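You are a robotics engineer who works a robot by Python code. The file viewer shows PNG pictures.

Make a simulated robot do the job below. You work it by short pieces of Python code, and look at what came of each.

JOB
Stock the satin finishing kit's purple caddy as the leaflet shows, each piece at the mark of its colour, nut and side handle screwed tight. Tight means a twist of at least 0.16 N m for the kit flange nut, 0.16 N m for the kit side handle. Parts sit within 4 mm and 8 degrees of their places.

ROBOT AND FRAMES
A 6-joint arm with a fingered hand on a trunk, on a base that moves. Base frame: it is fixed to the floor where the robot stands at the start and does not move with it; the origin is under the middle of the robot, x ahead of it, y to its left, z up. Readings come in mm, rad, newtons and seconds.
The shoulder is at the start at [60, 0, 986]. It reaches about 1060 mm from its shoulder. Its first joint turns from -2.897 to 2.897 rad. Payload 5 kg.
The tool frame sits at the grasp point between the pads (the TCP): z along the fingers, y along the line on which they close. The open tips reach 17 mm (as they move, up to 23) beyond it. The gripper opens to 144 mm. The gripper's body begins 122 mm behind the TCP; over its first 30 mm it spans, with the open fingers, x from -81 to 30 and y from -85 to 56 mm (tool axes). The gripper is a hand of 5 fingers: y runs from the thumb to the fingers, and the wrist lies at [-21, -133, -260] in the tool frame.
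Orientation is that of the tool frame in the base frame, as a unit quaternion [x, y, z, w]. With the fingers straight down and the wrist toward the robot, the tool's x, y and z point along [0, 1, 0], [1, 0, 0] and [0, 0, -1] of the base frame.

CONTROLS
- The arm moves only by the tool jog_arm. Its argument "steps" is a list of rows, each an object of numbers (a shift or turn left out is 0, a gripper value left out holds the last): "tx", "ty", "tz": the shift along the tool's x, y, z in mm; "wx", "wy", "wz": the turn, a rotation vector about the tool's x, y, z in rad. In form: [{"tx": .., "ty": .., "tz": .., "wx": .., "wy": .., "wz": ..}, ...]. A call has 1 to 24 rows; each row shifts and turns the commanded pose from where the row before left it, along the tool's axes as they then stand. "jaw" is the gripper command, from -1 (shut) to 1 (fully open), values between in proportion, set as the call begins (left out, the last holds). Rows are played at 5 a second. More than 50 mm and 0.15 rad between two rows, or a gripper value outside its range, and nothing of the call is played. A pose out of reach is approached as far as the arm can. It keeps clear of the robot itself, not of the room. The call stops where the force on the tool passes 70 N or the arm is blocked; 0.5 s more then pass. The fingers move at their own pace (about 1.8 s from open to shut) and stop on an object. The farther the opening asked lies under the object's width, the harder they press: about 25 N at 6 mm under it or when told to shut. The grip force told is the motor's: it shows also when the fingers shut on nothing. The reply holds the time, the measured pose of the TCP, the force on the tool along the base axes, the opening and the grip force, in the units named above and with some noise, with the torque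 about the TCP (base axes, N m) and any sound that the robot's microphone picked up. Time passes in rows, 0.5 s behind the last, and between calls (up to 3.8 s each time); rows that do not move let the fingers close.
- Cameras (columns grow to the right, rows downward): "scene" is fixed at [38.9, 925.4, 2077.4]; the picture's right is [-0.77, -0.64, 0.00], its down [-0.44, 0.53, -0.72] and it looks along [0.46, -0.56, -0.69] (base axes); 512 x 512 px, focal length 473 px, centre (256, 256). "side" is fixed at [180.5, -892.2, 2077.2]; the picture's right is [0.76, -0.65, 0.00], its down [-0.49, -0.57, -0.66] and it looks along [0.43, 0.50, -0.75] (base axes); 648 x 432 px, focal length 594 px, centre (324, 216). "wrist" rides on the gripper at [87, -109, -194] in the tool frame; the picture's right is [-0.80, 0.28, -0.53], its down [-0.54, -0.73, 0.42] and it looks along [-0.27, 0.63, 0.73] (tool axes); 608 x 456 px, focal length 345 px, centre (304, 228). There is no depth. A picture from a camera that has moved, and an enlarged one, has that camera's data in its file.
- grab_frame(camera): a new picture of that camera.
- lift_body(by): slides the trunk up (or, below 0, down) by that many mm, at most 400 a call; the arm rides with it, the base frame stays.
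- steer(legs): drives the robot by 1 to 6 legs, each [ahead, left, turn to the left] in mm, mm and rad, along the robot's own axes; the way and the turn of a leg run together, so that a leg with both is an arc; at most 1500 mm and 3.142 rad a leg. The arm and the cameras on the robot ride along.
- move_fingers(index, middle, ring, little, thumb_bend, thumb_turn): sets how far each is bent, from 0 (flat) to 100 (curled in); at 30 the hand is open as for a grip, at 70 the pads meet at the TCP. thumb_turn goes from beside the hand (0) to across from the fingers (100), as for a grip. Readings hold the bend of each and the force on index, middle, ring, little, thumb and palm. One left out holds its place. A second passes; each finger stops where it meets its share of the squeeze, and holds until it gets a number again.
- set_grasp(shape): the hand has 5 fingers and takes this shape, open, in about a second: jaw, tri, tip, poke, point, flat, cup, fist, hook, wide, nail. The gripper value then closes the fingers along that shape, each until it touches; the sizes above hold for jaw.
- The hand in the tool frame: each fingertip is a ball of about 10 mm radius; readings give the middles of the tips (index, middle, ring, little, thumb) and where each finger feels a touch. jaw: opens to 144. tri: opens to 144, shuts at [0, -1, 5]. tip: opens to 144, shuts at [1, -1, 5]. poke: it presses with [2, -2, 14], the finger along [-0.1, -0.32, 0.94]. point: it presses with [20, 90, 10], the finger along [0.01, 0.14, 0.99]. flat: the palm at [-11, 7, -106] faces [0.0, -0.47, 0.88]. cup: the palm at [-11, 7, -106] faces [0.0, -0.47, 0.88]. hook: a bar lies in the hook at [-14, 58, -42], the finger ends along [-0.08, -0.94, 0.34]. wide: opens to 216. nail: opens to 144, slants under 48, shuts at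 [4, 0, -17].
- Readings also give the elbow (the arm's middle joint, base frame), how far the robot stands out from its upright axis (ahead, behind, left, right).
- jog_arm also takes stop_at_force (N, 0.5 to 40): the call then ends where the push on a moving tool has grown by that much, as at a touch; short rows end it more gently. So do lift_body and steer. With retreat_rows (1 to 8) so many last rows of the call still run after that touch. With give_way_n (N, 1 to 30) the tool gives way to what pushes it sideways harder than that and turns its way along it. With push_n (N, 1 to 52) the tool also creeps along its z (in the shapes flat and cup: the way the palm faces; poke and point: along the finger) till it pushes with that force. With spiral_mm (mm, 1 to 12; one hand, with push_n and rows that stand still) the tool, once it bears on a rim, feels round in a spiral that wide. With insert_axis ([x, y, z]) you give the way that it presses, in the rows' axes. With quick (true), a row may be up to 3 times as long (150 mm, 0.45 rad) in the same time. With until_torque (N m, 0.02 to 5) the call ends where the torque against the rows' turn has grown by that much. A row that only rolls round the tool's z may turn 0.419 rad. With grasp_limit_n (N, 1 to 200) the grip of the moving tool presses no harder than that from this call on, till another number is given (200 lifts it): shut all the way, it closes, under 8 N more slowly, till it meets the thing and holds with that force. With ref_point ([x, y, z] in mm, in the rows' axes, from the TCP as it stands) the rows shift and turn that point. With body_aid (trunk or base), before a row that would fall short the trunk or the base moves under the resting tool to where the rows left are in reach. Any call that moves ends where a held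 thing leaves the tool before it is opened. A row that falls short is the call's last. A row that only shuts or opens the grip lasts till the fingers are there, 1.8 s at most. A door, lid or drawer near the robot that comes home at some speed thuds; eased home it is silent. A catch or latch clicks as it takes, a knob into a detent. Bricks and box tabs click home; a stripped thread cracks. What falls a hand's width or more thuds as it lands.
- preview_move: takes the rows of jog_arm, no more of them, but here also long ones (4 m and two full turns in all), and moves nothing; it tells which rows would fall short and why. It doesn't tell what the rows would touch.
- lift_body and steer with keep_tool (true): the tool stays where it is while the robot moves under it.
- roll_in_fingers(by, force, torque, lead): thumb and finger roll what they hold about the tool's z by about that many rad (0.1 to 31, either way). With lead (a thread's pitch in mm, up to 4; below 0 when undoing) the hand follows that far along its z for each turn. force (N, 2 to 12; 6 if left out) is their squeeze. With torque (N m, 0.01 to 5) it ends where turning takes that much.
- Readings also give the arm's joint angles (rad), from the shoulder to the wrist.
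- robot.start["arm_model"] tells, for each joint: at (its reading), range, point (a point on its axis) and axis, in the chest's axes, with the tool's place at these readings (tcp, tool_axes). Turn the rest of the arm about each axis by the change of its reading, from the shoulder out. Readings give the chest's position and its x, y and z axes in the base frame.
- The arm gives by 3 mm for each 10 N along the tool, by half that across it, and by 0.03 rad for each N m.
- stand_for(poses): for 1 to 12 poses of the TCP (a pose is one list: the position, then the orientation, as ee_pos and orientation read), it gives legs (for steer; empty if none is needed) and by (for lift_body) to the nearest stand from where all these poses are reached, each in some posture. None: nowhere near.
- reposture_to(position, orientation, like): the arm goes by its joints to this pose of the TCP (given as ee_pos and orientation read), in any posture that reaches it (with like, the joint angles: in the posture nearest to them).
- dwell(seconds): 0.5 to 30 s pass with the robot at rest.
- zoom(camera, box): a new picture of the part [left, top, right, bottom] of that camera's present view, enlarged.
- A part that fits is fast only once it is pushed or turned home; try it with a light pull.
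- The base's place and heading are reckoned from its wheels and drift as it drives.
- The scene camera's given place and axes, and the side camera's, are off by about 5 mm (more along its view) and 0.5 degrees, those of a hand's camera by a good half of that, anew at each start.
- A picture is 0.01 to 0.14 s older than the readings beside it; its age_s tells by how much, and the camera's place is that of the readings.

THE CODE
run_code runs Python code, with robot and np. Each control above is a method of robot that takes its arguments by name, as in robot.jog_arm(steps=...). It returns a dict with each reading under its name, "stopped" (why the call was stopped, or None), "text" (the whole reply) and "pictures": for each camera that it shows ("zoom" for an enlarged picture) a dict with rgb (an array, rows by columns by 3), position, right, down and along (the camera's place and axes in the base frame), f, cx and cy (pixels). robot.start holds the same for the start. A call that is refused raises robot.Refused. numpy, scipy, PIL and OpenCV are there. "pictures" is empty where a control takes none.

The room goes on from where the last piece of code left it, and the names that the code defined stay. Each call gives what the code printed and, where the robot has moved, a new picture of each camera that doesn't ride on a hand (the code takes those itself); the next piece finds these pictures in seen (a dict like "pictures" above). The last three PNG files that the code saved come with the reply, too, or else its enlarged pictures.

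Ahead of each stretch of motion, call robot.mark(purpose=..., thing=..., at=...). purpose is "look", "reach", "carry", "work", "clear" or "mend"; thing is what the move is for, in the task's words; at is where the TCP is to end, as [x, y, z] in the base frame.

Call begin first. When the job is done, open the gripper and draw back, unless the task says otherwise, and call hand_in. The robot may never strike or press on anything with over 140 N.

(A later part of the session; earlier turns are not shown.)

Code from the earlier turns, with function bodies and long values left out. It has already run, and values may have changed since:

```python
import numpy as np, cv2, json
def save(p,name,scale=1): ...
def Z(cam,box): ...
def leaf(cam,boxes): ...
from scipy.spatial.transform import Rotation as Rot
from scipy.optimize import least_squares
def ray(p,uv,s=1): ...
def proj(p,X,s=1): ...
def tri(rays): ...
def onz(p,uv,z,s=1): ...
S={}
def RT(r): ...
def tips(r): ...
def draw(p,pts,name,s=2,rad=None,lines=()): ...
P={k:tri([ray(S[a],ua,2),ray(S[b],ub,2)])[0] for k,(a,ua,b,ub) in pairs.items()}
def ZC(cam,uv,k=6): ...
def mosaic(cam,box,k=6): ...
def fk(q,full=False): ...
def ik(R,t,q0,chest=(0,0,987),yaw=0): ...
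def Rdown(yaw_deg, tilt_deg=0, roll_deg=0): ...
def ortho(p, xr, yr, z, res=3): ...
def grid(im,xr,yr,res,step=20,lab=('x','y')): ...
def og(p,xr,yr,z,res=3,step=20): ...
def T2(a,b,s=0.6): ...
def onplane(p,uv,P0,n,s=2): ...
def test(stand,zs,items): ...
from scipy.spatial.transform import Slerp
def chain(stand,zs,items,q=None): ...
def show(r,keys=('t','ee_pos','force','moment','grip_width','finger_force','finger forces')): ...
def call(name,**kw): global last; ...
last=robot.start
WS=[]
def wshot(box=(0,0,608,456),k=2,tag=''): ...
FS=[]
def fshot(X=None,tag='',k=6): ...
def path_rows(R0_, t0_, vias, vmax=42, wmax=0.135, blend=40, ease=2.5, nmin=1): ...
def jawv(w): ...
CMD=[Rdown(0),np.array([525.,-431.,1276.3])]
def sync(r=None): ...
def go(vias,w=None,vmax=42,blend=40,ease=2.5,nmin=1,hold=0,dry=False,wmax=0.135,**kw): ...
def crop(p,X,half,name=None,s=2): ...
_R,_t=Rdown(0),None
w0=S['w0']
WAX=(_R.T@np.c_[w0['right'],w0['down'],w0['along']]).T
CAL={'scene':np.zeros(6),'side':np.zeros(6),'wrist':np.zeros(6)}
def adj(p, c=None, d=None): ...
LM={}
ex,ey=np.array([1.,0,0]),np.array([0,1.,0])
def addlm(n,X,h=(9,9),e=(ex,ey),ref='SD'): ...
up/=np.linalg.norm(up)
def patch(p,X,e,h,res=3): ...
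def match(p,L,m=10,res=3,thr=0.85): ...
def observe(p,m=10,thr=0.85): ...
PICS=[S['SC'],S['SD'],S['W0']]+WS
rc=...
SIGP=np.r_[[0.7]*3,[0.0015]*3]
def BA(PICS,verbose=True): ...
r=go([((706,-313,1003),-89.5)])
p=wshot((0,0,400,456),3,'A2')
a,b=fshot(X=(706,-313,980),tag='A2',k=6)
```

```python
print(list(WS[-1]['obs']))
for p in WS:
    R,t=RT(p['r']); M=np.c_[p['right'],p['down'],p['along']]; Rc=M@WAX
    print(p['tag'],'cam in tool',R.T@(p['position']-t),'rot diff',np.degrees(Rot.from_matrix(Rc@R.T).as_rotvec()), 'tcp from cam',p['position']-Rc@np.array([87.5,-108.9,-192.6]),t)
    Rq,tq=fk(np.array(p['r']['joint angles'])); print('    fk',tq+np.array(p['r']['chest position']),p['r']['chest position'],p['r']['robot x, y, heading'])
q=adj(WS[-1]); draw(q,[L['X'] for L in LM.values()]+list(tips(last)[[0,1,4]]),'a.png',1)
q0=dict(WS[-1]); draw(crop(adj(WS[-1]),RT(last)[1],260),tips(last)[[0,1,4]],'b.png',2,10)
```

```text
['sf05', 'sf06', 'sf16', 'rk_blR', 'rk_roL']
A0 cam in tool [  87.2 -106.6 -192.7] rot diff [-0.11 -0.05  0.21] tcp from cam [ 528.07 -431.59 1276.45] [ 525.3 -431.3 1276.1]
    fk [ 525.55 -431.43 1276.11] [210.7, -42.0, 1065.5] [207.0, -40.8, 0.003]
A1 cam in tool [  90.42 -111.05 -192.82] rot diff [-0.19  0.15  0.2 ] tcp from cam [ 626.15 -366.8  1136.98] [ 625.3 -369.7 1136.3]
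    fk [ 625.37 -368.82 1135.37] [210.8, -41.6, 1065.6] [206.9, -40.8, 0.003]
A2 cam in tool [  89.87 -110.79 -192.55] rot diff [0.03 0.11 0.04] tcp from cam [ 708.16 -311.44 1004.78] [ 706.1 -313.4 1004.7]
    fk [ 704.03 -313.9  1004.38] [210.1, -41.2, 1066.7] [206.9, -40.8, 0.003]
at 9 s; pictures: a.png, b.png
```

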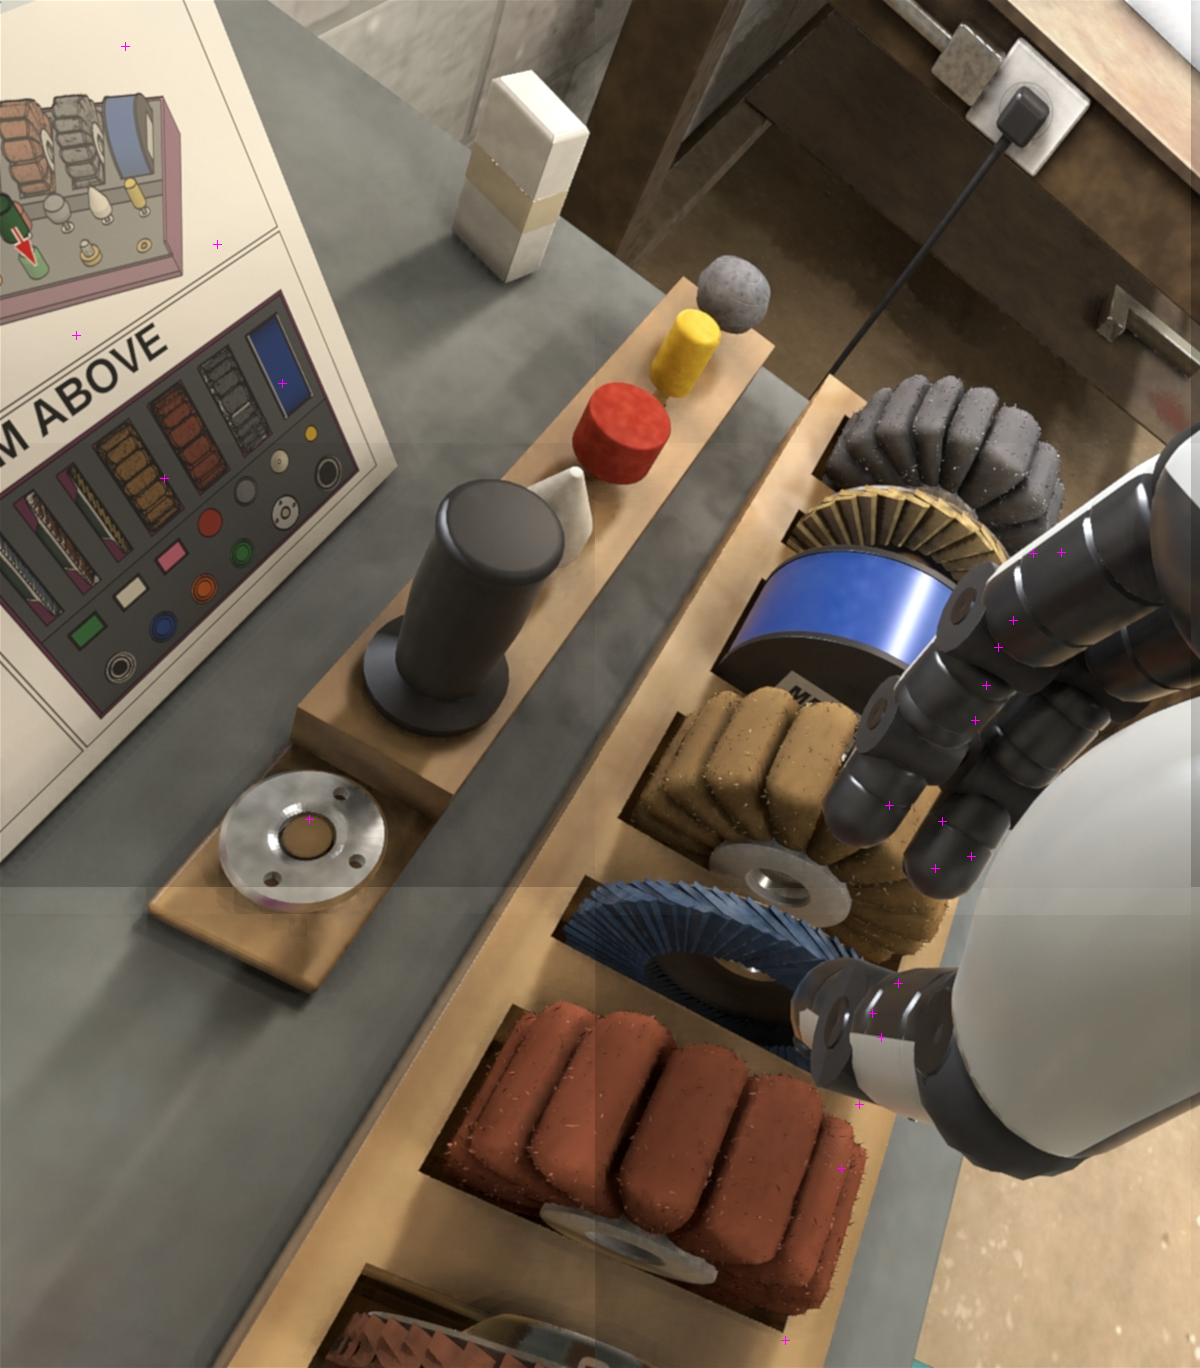

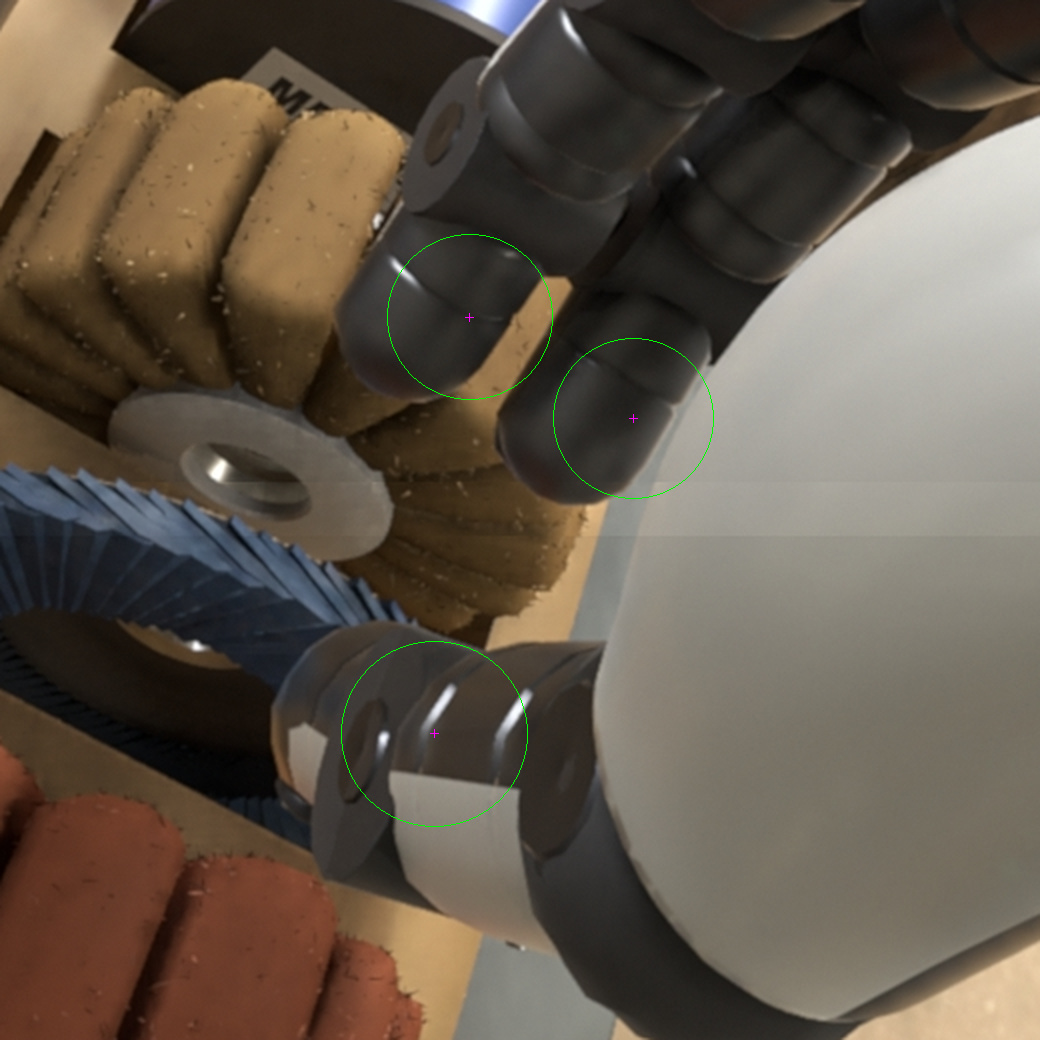

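```python
for i in range(5):
    r=robot.dwell(seconds=0.5); last=r; p=robot.grab_frame(camera='wrist')['pictures']['wrist']
    R,t=RT(r); M=np.c_[p['right'],p['down'],p['along']]; Rc=M@WAX
    Rq,tq=fk(np.array(r['joint angles']))
    print(r['t'],t,r['orientation'],'cam',p['position'],'tcp from cam',p['position']-Rc@np.array([87.5,-108.9,-192.6]),np.degrees(Rot.from_matrix(Rc@CMD[0].T).as_rotvec()),'fk',tq,r['chest position'],r['robot x, y, heading'],r['joint angles'],r['grip_width'])
print(r['fingertips'])
```

```text
9.3 [ 706.1 -313.4 1004.7] [1.0, 0.003, 0.001, 0.002] cam [ 795.2 -201.3 1196.9] tcp from cam [ 708.14 -311.42 1004.81] [-0.18  0.1  -0.09] fk [ 494.28 -272.33  -62.48] [210.1, -41.2, 1066.7] [207.0, -40.8, 0.003] [0.325, 0.04, 0.0, 2.011, -1.068, 1.171, 1.309] 25.8
9.8 [ 706.1 -313.4 1004.7] [1.0, 0.003, 0.001, 0.002] cam [ 795.2 -201.3 1196.9] tcp from cam [ 708.14 -311.42 1004.81] [-0.18  0.1  -0.09] fk [ 494.28 -272.33  -62.48] [210.1, -41.2, 1066.7] [207.0, -40.8, 0.003] [0.325, 0.04, 0.0, 2.011, -1.068, 1.171, 1.309] 25.8
10.4 [ 706.  -313.4 1004.7] [1.0, 0.003, 0.001, 0.002] cam [ 795.1 -201.3 1196.9] tcp from cam [ 708.04 -311.42 1004.82] [-0.18  0.1  -0.09] fk [ 494.4  -272.37  -61.48] [210.2, -41.2, 1066.7] [207.0, -40.8, 0.003] [0.325, 0.038, 0.0, 2.011, -1.068, 1.171, 1.309] 25.8
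10.9 [ 704.4 -312.8 1003.4] [1.0, 0.003, 0.001, 0.002] cam [ 792.3 -202.1 1197.1] tcp from cam [ 705.4  -312.8  1005.26] [-0.31  0.1  -0.  ] fk [ 494.69 -271.84  -61.19] [210.1, -41.2, 1066.7] [207.0, -40.8, 0.003] [0.323, 0.037, 0.0, 2.012, -1.07, 1.171, 1.311] 25.8
11.4 [ 704.4 -312.7 1003.4] [1.0, 0.003, 0.001, 0.002] cam [ 792.3 -202.1 1197.1] tcp from cam [ 705.39 -312.78 1005.25] [-0.3   0.11  0.  ] fk [ 494.26 -271.76  -61.27] [210.1, -41.2, 1066.7] [207.0, -40.8, 0.003] [0.323, 0.037, 0.0, 2.012, -1.07, 1.173, 1.311] 25.8
[[12.7, 23.0, 4.8], [-13.1, 24.1, 5.9], [-34.8, -10.0, -79.0], [-51.5, -11.0, -87.4], [0.0, -25.4, 4.0]]
at 11 s; pictures: scene, side
```

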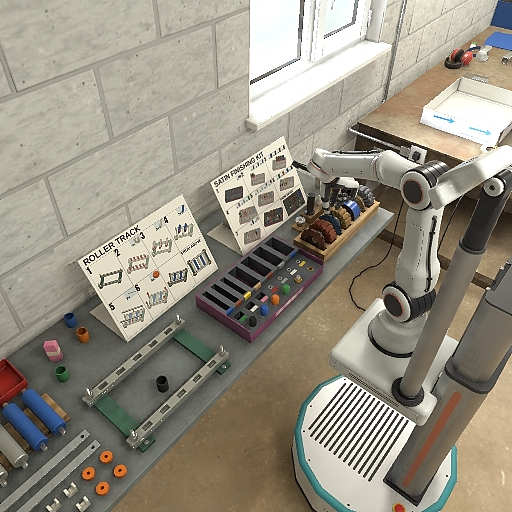

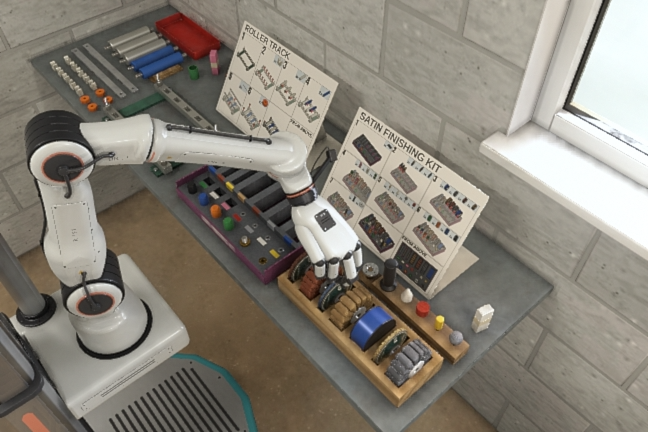

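```python
CAMP_T=np.array([87.2,-109.,-193.6])
BIAS=np.array([0.5,-0.1,1.0])
def fuse(p,cmd=None):
    if 'raw' not in p: p['raw']=(np.array(p['position']),np.c_[p['right'],p['down'],p['along']])
    pos,M=p['raw']; R,t=RT(p['r']); Rc=M@WAX
    Rm=Rot.from_matrix([R,Rc]).mean().as_matrix(); tc=pos-Rm@CAMP_T
    tm=(t+tc)/2
    if cmd is not None: tm=0.5*tm+0.5*(np.array(cmd)+BIAS)
    M=Rm@WAX.T; p.update(position=tm+Rm@CAMP_T,right=M[:,0],down=M[:,1],along=M[:,2],tool=(Rm,tm)); p['d']=None
S['W0']['r']=robot.start; fuse(S['W0'])
for p,c in zip(WS,[(525,-431,1276.3),(625,-368,1135),(706,-313,1003)]): fuse(p,c)
def wshot(box=(0,0,400,456),k=3,tag='',usecmd=True):
    p=mosaic('wrist',list(box),k); p['r']={k_:v for k_,v in last.items() if k_!='pictures'}; p['tag']=tag; p['cam']='wrist'; p['stand']=STAND
    fuse(p,CMD[1].copy() if usecmd else None); WS.append(p); return p
STAND=0
SIGP=np.r_[[0.6]*3,[0.0013]*3]
for p in PICS:
    for n in list(p['obs']):
        if p is WS[2] and n.startswith('rk_'): del p['obs'][n]
BA(PICS,False)
S['A2']=WS[2]; S['A1']=WS[1]
q=adj(WS[2])
for n,uv in dict(reL=(419,1170),reR=(513,1004),blL=(552,936),blR=(586,877),taL=(619,818),taR=(679,712),roL=(711,669),yeL=(782,541),grL=(812,475),outR=(831,375)).items():
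    X=onz(q,uv,LM['rk_blL']['X'][2]); print(n,X); addlm('rb_'+n,X+(np.array([1,1 if n[-1]=='L' else -1,0]) if n!='outR' else 0),(3.5,3.5),ref='A2')
for i,uv in enumerate([(342,794),(357,861),(273,879)]): addlm(f'nh{i}',onz(q,uv,884),(3.5,3.5),ref='A2')
for n,uv in dict(FL=(450,795),BL=(297,708),FR=(775,347)).items(): addlm('pr_'+n,onz(q,uv,881),(4,4),ref='A2')
for j,y in enumerate((-320,-360,-400)):
    for i,s in enumerate((30,50,75)): addlm(f'sg{i}{j}',LM['sf05']['X']+up*(s-55)+ey*(y+370),(12,15),(up,ey))
print([observe(p,5) for p in PICS]); BA(PICS)
print([observe(p,2) for p in PICS]); BA(PICS)
print([n for n in LM if n[:2] in('rb','nh','pr') and sum(n in p['obs'] for p in PICS)>1])
a,b=FS[-1]; Rm,tm=WS[2]['tool']; T=np.array(last['fingertips'])@Rm.T+tm+WS[2]['d'][:3]
draw(adj(a),T,'b.png',2,10); draw(crop(adj(WS[-1]),tm,260),T[[0,1,4]],'a.png',2,10)
```

```text
reL [ 758.76 -240.91  896.26]
reR [ 759.15 -285.55  896.26]
blL [ 759.21 -306.86  896.26]
blR [ 759.23 -327.08  896.26]
taL [ 759.51 -348.94  896.26]
taR [ 759.89 -393.65  896.26]
roL [ 757.74 -415.87  896.26]
yeL [ 758.56 -486.74  896.26]
grL [ 761.45 -528.04  896.26]
outR [ 776.77 -589.4   896.26]
[124, 130, 62, 70, 42, 27]
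rms mm 0.10954059828554774
scene [-2.97  1.97  3.53] [-0.09  0.18 -0.55]
side [1.88 0.8  3.52] [-0.01 -0.28  0.11]
wrist [ 0.89  0.17 -1.74] [ 0.09 -0.13  0.08]
None 62 [ 3.99 -0.96  0.42] [-0.06 -0.01  0.1 ]
A0 70 [-0.04  0.1  -0.2 ] [ 0.07 -0.02 -0.08]
A1 42 [-0.11 -0.2  -0.39] [-0.02  0.05  0.05]
A2 27 [0.08 0.08 0.22] [ 0.02 -0.05  0.03]
h_red [697.26  52.79 880.03] +- [1.41 1.66 2.83]
h_yel [ 698.92 -109.74  879.92] +- [1.11 1.29 2.81]
h_handle [ 643.72 -107.98  879.84] +- [1.18 1.34 2.87]
tag_green [678.07 211.17 880.47] +- [1.74 2.04 2.86]
rk_blL [ 650.46 -307.1   895.62] +- [0.82 0.92 2.8 ]
rk_blR [ 650.12 -329.5   895.75] +- [0.8 0.9 2.8]
sf00 [915.69 -67.85 900.6 ] +- [1.37 1.52 2.84]
[124, 130, 63, 70, 41, 26]
rms mm 0.08048791804513178
scene [-2.99  2.52  2.77] [-0.07  0.17 -0.55]
side [1.59 0.91 2.97] [-0.01 -0.27  0.1 ]
wrist [ 0.82  0.18 -2.03] [ 0.1  -0.12  0.08]
None 63 [ 3.84 -1.06  0.38] [-0.05 -0.01  0.11]
A0 70 [-0.06  0.08 -0.19] [ 0.07 -0.02 -0.07]
A1 41 [-0.06 -0.19 -0.34] [-0.03  0.05  0.05]
A2 26 [0.06 0.09 0.21] [ 0.02 -0.05  0.02]
h_red [697.28  53.03 879.94] +- [1.41 1.66 2.83]
h_yel [ 698.94 -109.63  879.83] +- [1.11 1.29 2.81]
h_handle [ 643.72 -107.79  879.68] +- [1.18 1.34 2.87]
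tag_green [677.97 211.41 880.37] +- [1.74 2.04 2.86]
rk_blL [ 650.56 -307.09  895.54] +- [0.82 0.92 2.8 ]
rk_blR [ 650.11 -329.41  895.67] +- [0.8 0.9 2.8]
sf00 [915.78 -67.66 900.59] +- [1.37 1.52 2.84]
['rb_reL', 'rb_reR', 'rb_blL', 'rb_blR', 'rb_taL', 'rb_taR', 'rb_roL', 'rb_yeL', 'rb_grL', 'rb_outR', 'nh1', 'nh2', 'pr_FL', 'pr_BL', 'pr_FR']
at 11 s; pictures: b.png, a.png
```

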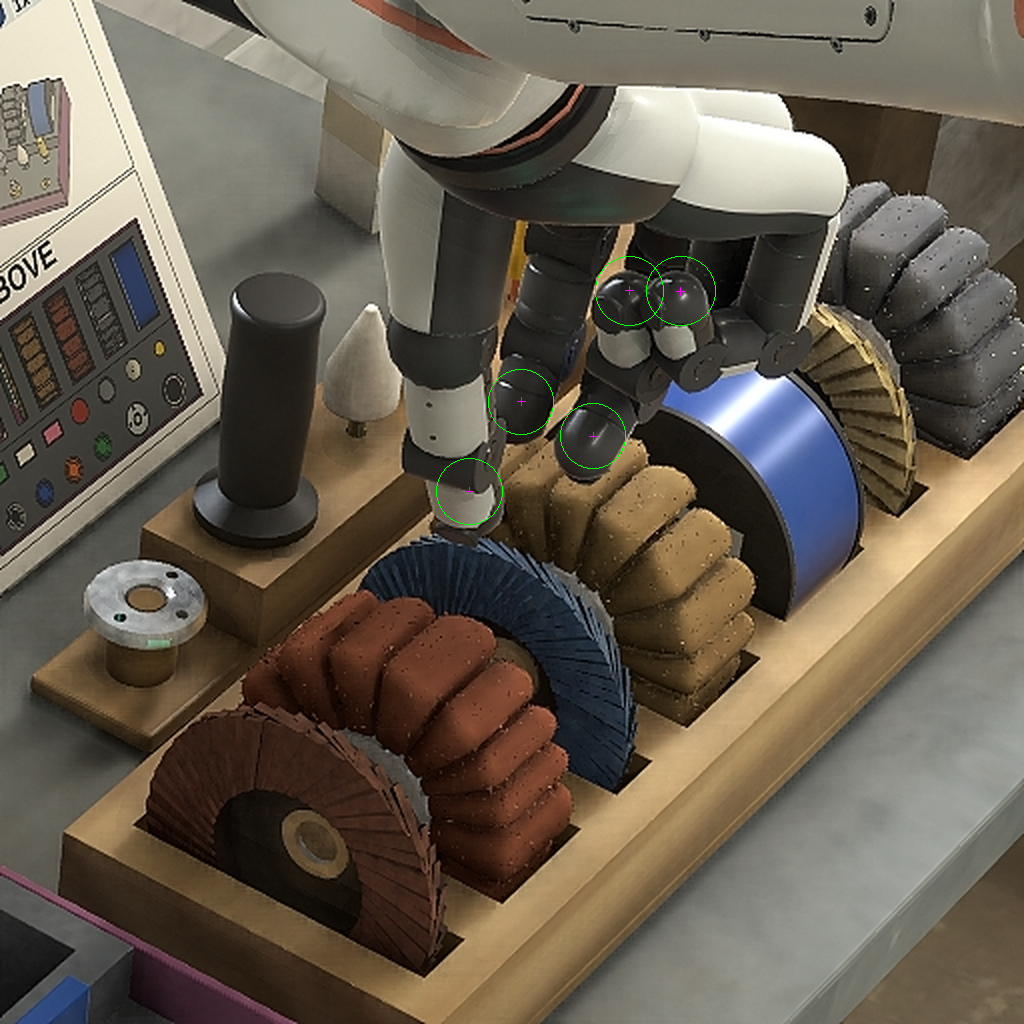

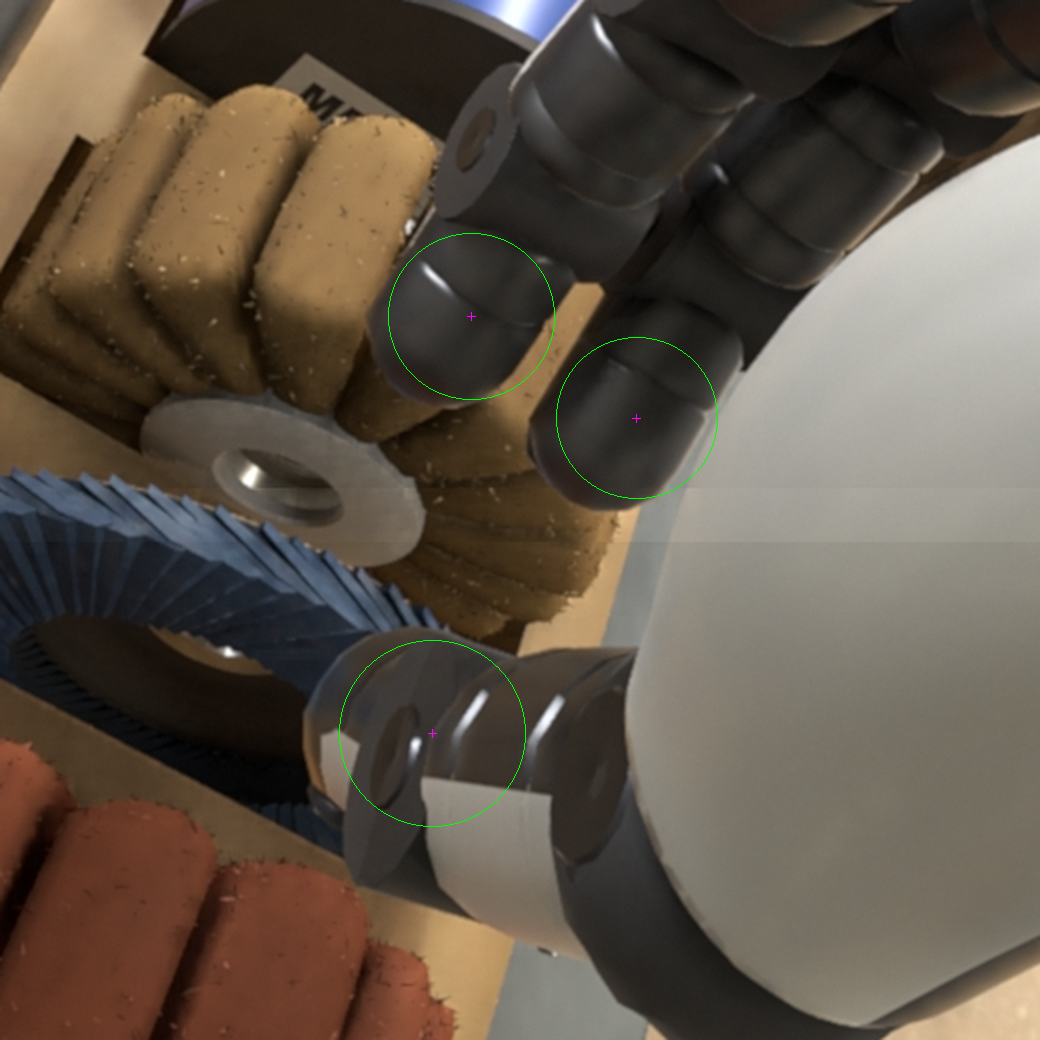

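```python
def circ(c,r,axis='y',n=72,a0=0,a1=360):
    a=np.radians(np.linspace(a0,a1,n)); c=np.array(c,float)
    return c+r*(np.c_[np.cos(a),0*a,np.sin(a)] if axis=='y' else np.c_[np.cos(a),np.sin(a),0*a])
def orthoV(p,xr,zr,y,res=4):
    xs=xr[1]-(np.arange(int((xr[1]-xr[0])*res))+0.5)/res; zs=zr[1]-(np.arange(int((zr[1]-zr[0])*res))+0.5)/res
    G=np.stack(np.broadcast_arrays(xs[None,:],np.array(float(y)),zs[:,None]),-1); uv=proj(p,G)-0.5
    return grid(cv2.remap(p['rgb'],uv[...,0].astype(np.float32),uv[...,1].astype(np.float32),cv2.INTER_CUBIC),zr,xr,res,10)
pics=[adj(S['SD']),adj(S['SC']),adj(WS[0]),adj(WS[1]),adj(WS[2])]
save(np.vstack([og(p,(675,735),(-590,-180),958,3.5,10) for p in pics]),'a.png')
save(np.vstack([np.hstack([orthoV(pics[0],(640,770),(880,975),y) for y in(-318,-213,-499)]),np.hstack([orthoV(pics[1],(640,770),(880,975),y) for y in(-310,-201,-490)]),np.hstack([orthoV(pics[0],(640,770),(880,975),-465),orthoV(pics[0],(640,770),(880,975),-573),orthoV(pics[3],(640,770),(880,975),-418)])]),'b.png')
print({n:LM[n]['X'].round(1).tolist() for n in LM if n[:2] in('rk','rb')})
```

```text
{'rk_brL': [648.6, -197.4, 895.8], 'rk_brR': [648.7, -221.7, 895.8], 'rk_reL': [650.0, -241.2, 895.7], 'rk_reR': [649.8, -287.5, 895.8], 'rk_blL': [650.6, -307.1, 895.5], 'rk_blR': [650.1, -329.4, 895.7], 'rk_taL': [650.9, -348.9, 895.6], 'rk_taR': [651.0, -395.8, 895.6], 'rk_roL': [654.4, -414.6, 895.5], 'rk_roR': [654.3, -466.2, 895.5], 'rk_yeL': [654.4, -486.6, 895.4], 'rk_yeR': [654.7, -509.2, 895.1], 'rk_grL': [652.2, -528.2, 895.5], 'rk_grR': [652.8, -574.4, 895.3], 'rb_reL': [759.3, -239.9, 896.2], 'rb_reR': [759.6, -286.5, 895.6], 'rb_blL': [759.8, -305.8, 895.7], 'rb_blR': [759.6, -328.1, 895.8], 'rb_taL': [760.1, -348.0, 895.7], 'rb_taR': [760.5, -394.6, 895.8],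 'rb_roL': [758.0, -414.3, 896.2], 'rb_yeL': [759.3, -486.3, 895.3], 'rb_grL': [762.1, -526.9, 895.4], 'rb_outR': [776.8, -589.6, 895.2]}
at 11 s; pictures: a.png, b.png
```

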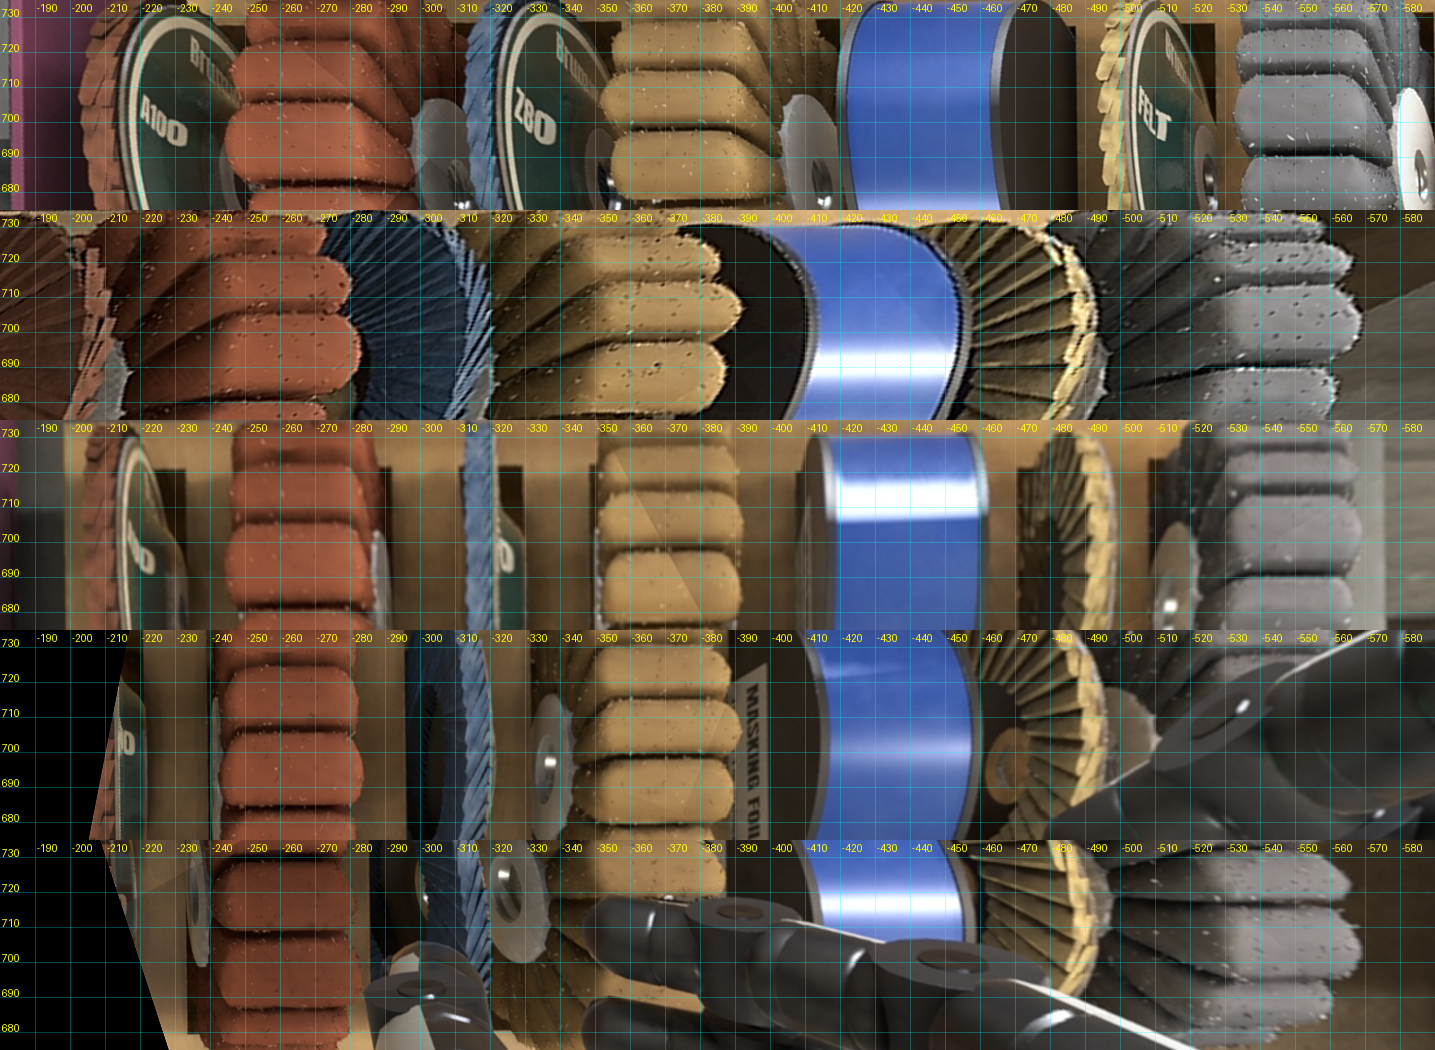

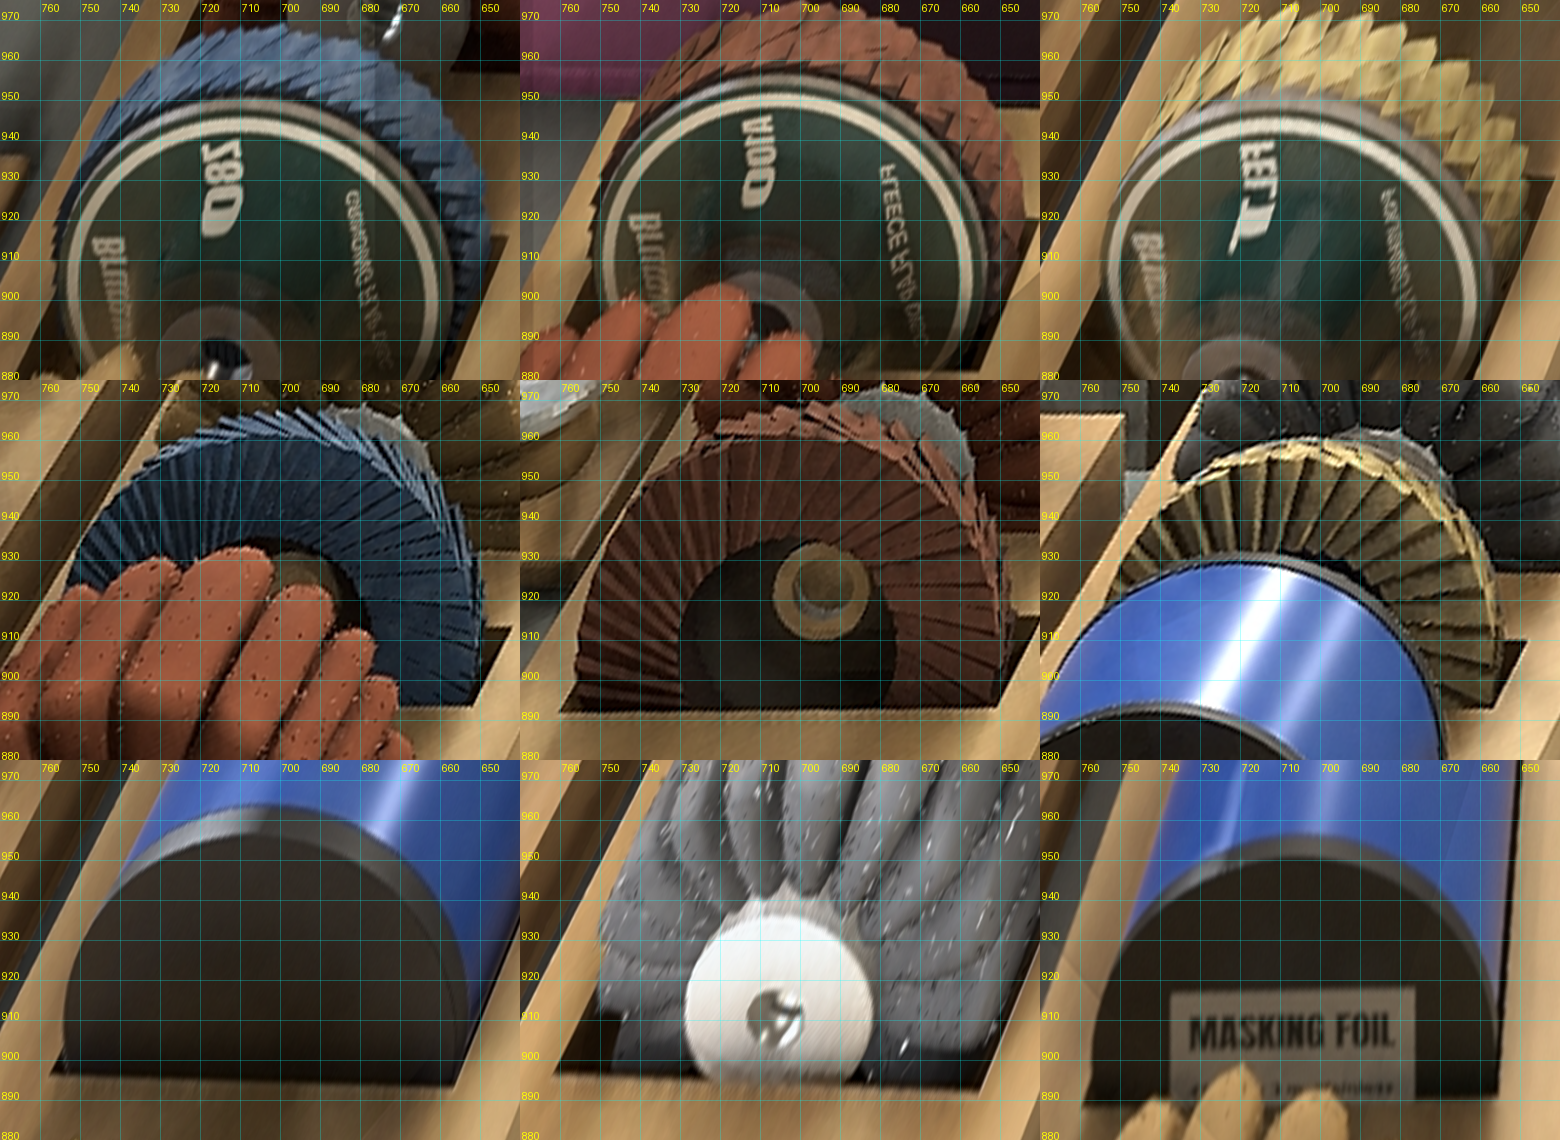

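```python
CMD[1]=CMD[1]+BIAS; BIAS=np.zeros(3)
r=go([((705,-317.3,985),-89.5),((705,-317.3,951),-89.5)],w=19,stop_at_force=6,blend=8,vmax=20); print(r['fingertips'])
def look(X=None,k=6,w=True,half=300):
    X=CMD[1] if X is None else np.array(X,float)
    a,b=fshot(X,k=k); save(a,'b.png',2); save(b,'c.png',2)
    global LA,LB,LW
    LA,LB=adj(a),adj(b)
    if w:
        p=robot.grab_frame(camera='wrist')['pictures']['wrist']
        p=ZC('wrist',proj(p,X),3); p['r']={k_:v for k_,v in last.items() if k_!='pictures'}; fuse(p,CMD[1].copy()); LW=adj(p); save(p,'a.png',2)
look()
```

```text
t 13.9 | ee_pos [706.4, -318.9, 967.1] | force [-1.8, 2.0, 3.1] | moment [-0.08, 0.07, -0.08] | grip_width 18.6 | finger_force 0.1 | finger forces [0.1, 4.4, 0.0, 0.1, 0.1, 0.0] | yaw -89.8 tilt 0.6 | STOP: stopped in row 4: the force on the tool changed by as much as was asked; the commanded pose now lies on the row's line, as far along as the tool got
    touch: [-, [-10.5, 36.6, 4.7], -, -, -] / joints allow a turn about the tool's z of: [2.793, -0.698] / stopped in row 4: the force on the tool changed by as much as was asked; the commanded pose now lies on the row's line, as far along as the tool got
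[[11.8, 20.4, 6.2], [-12.4, 19.8, 6.5], [-34.8, -9.9, -78.4], [-52.6, -11.4, -87.3], [-0.3, -19.3, 3.5]]
at 14 s; pictures: scene, side, b.png, c.png, a.png
```

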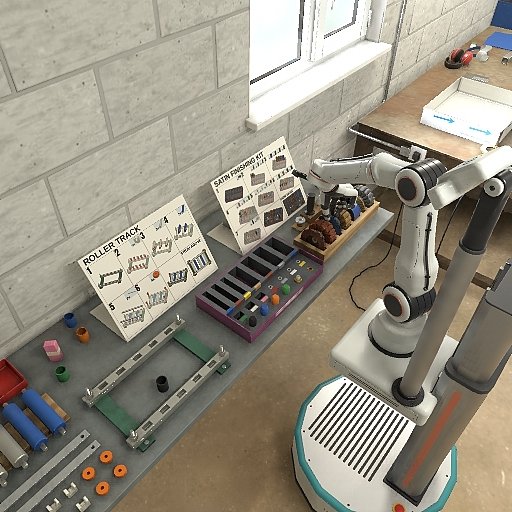

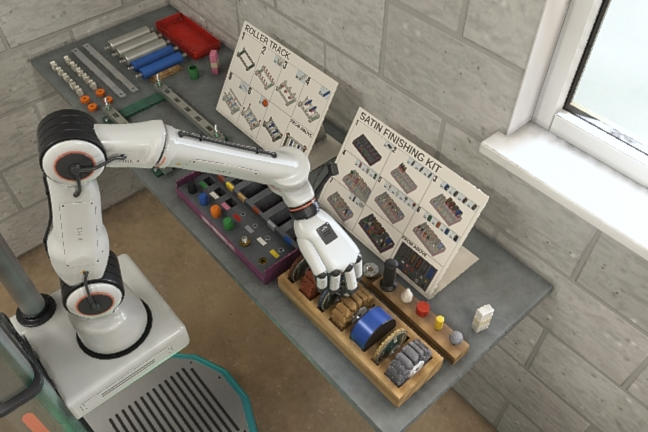

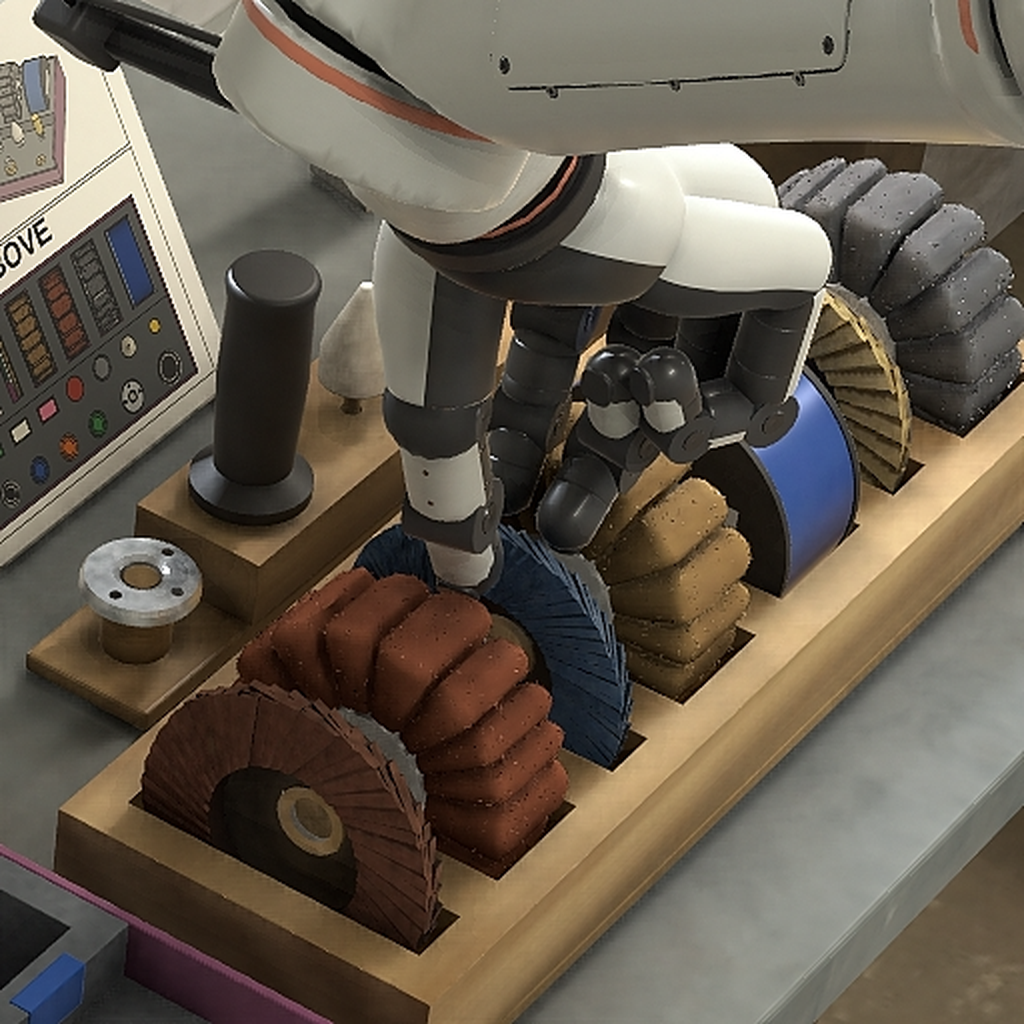

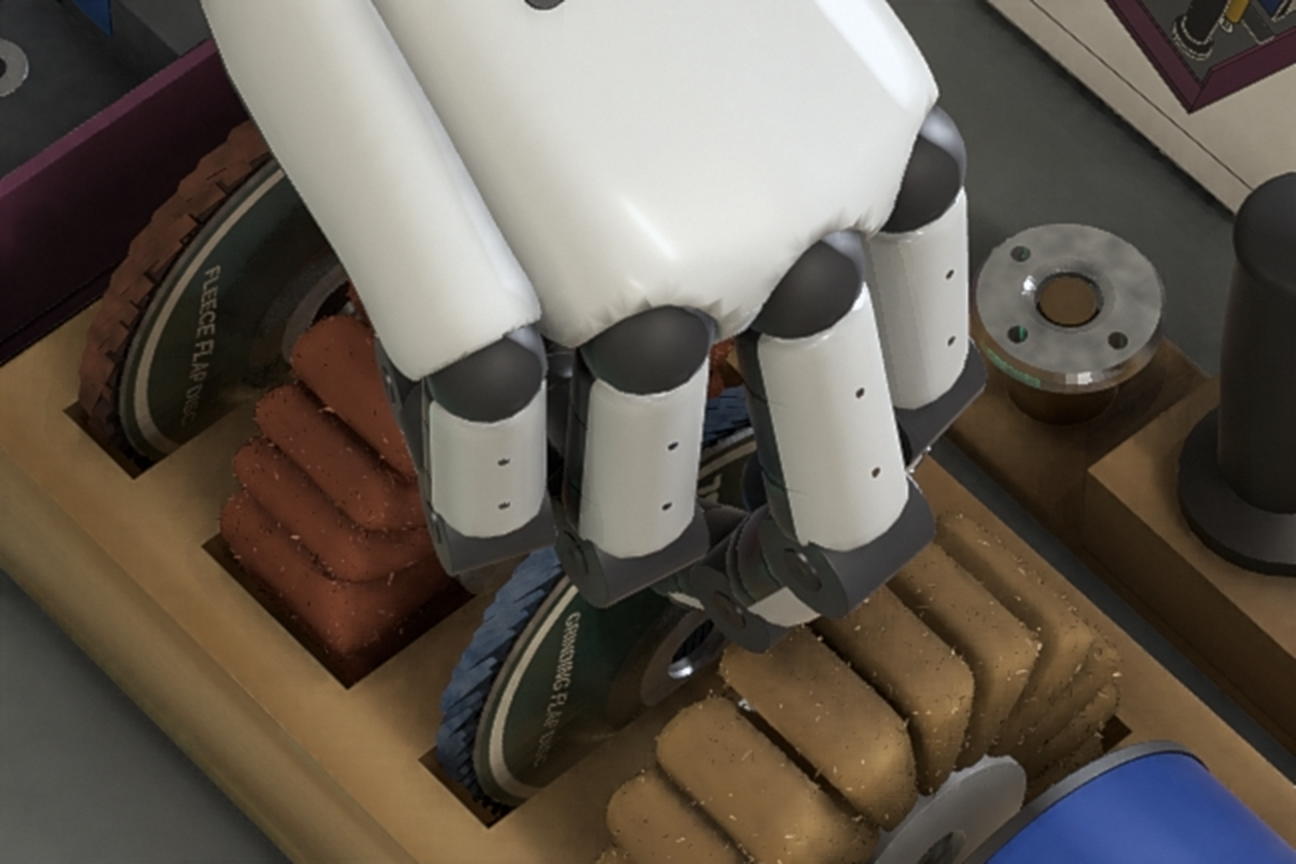

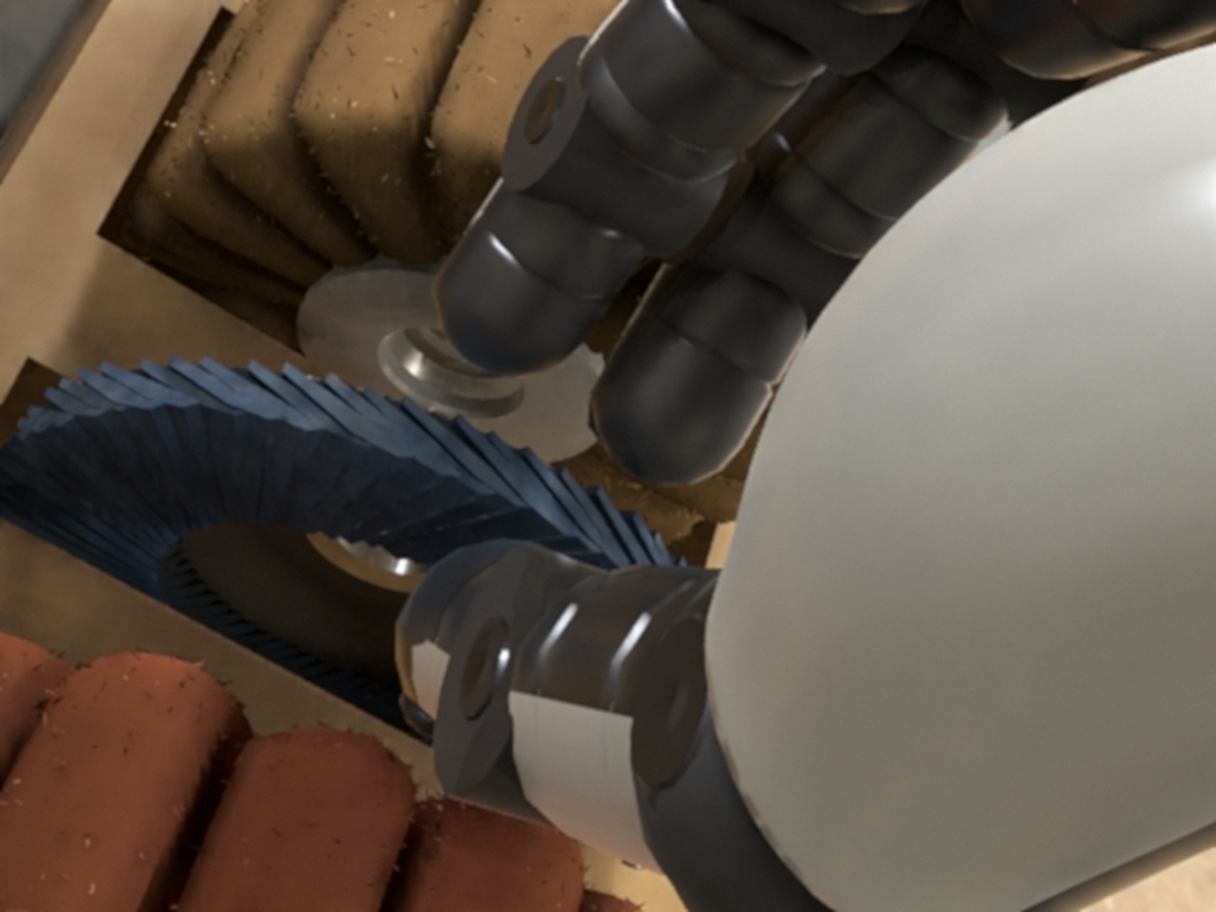

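```python
def tool_pt(p,uv,xs,s=1):
    R,t=p['tool']; return R.T@(onplane(p,uv,t+R[:,0]*xs,R[:,0],s)-t)
q=adj(WS[2]); print(WS[2]['r']['fingertips'])
print('index DIP',tool_pt(q,(877,710),22.5),'PIP',tool_pt(q,(962,604),23),'thumb IP',tool_pt(q,(838,1018),12),'MP',tool_pt(q,(936,1028),13))
R,t=RT(last)
for nm,uv,xs in[('mid DIP',(722,608),-23),('mid PIP',(803,568),-23.5)]:
    print(nm,R.T@(onplane(LB,uv,t+R[:,0]*xs,R[:,0],2)-t))
print('index DIP',tool_pt(LW,(545,110),22,2),'thumb IP',tool_pt(LW,(485,668),12,2),last['fingertips'])
save(og(LB,(660,750),(-400,-270),958,6,10),'a.png')
```

```text
[[12.7, 23.0, 4.8], [-13.1, 24.1, 5.9], [-34.8, -10.0, -79.0], [-51.5, -11.0, -87.4], [0.0, -25.4, 4.0]]
index DIP [22.5  43.75  0.46] PIP [ 23.    60.48 -30.12] thumb IP [ 12.   -37.15 -16.86] MP [ 13.   -47.57 -57.49]
mid DIP [-23.    38.85  -5.25]
mid PIP [-23.5   60.47 -42.48]
index DIP [22.   38.13 -0.71] thumb IP [ 12.   -34.62 -17.56] [[11.8, 20.4, 6.2], [-12.4, 19.8, 6.5], [-34.8, -9.9, -78.4], [-52.6, -11.4, -87.3], [-0.3, -19.3, 3.5]]
at 14 s; pictures: a.png
```

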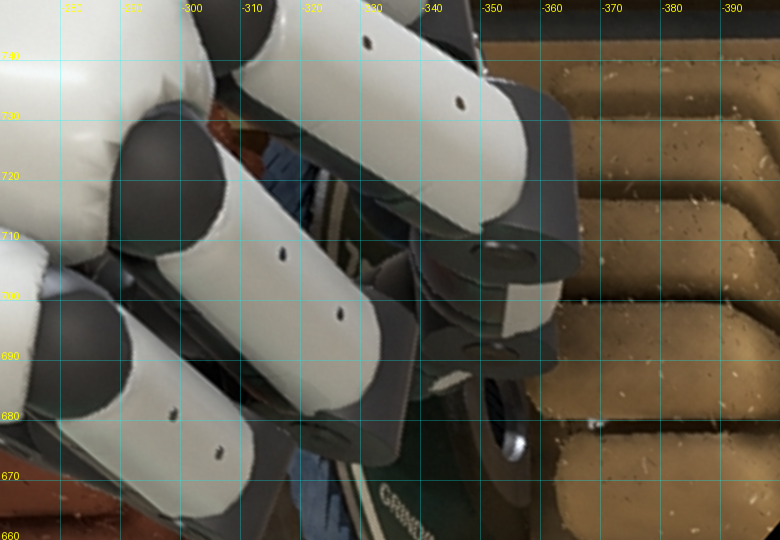

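```python
def go(vias,w=None,vmax=42,blend=40,ease=2.5,nmin=1,hold=0,dry=False,wmax=0.135,**kw):
    vias=[(v[0],Rdown(v[1]) if np.isscalar(v[1]) else (CMD[0] if v[1] is None else v[1])) for v in vias]
    rows,Pk,Rk=path_rows(CMD[0],CMD[1],vias,vmax,wmax,blend,ease,nmin)
    rows=rows+[{'tx':0}]*hold
    if dry:
        print(len(rows),'rows;',robot.preview_move(steps=rows[:24])['text']); return rows,Pk,Rk
    if w is not None: kw['jaw']=jawv(w)
    for i in range(0,len(rows),24):
        r=call('jog_arm',steps=rows[i:i+24],**kw)
        if r['stopped']:
            if "on the row's line" in r['stopped']:
                s=np.linspace(0,len(Pk)-1,2000); Pd=np.stack([np.interp(s,np.arange(len(Pk)),Pk[:,j]) for j in range(3)],1)
                k=np.linalg.norm(Pd-np.array(r['ee_pos']),axis=1).argmin(); CMD[1]=Pd[k]; CMD[0]=Slerp(np.arange(len(Pk)),Rk)(s[k]).as_matrix()
            else: sync(r)
            print('    cmd',CMD[1]); return r
    if any(k in kw for k in('push_n','give_way_n','spiral_mm')): sync(r)
    else:
        CMD[0]=vias[-1][1]; CMD[1]=np.array(vias[-1][0],float)
        R,t=RT(r); print('    meas-cmd',t-CMD[1],np.degrees(Rot.from_matrix(R@CMD[0].T).as_rotvec()))
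    return r
def show(r,keys=('t','ee_pos','force','moment','grip_width','finger_force','finger forces')):
    R,t=RT(r); yaw=np.degrees(np.arctan2(R[1,1],R[0,1])); tilt=np.degrees(np.arccos(np.clip(-R[2,2],-1,1)))
    print(' | '.join(f"{k} {r.get(k)}" for k in keys),f'| yaw {yaw:.1f} tilt {tilt:.1f}')
    extra=[l for l in r['text'].split('\n') if not any(l.startswith(k+':') for k in ('t','ee_pos','orientation','force','moment','grip_width','finger_force','shape','bend','finger forces','fingertips','joint angles','elbow','trunk travel left (down, up)','robot x, y, heading','stands out','chest position','chest axes',"joints allow a turn about the tool's z of"))]
    if extra: print('   ',' / '.join(extra))
CMD[0]=Rdown(-89.5); CMD[1]=np.array([705,-317.3,967.])
r=go([((705,-314.5,965),-89.5),((705,-312.7,956.5),-89.5)],w=12,stop_at_force=9,blend=2,vmax=3.5,ease=0); print(r['fingertips'])
look()
```

```text
t 15.3 | ee_pos [704.5, -316.3, 964.5] | force [0.2, -1.4, 2.0] | moment [-0.12, 0.01, 0.03] | grip_width 13.1 | finger_force 20.4 | finger forces [6.5, 7.0, 0.0, 0.0, 13.4, 0.0] | yaw -89.5 tilt 0.4
    touch: [[10.4, 6.3, 6.9], [-12.2, 6.6, 7.9], -, -, [1.7, -3.1, 1.5]] / stopped in row 4: the force on the tool changed by as much as was asked; the commanded pose now lies on the row's line, as far along as the tool got
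    cmd [ 705.   -315.48  965.47]
[[11.5, 13.6, 4.6], [-13.5, 11.6, 3.4], [-36.2, -8.5, -91.1], [-51.8, -9.7, -99.3], [0.9, -10.8, 1.5]]
at 15 s; pictures: scene, side, b.png, c.png, a.png
```

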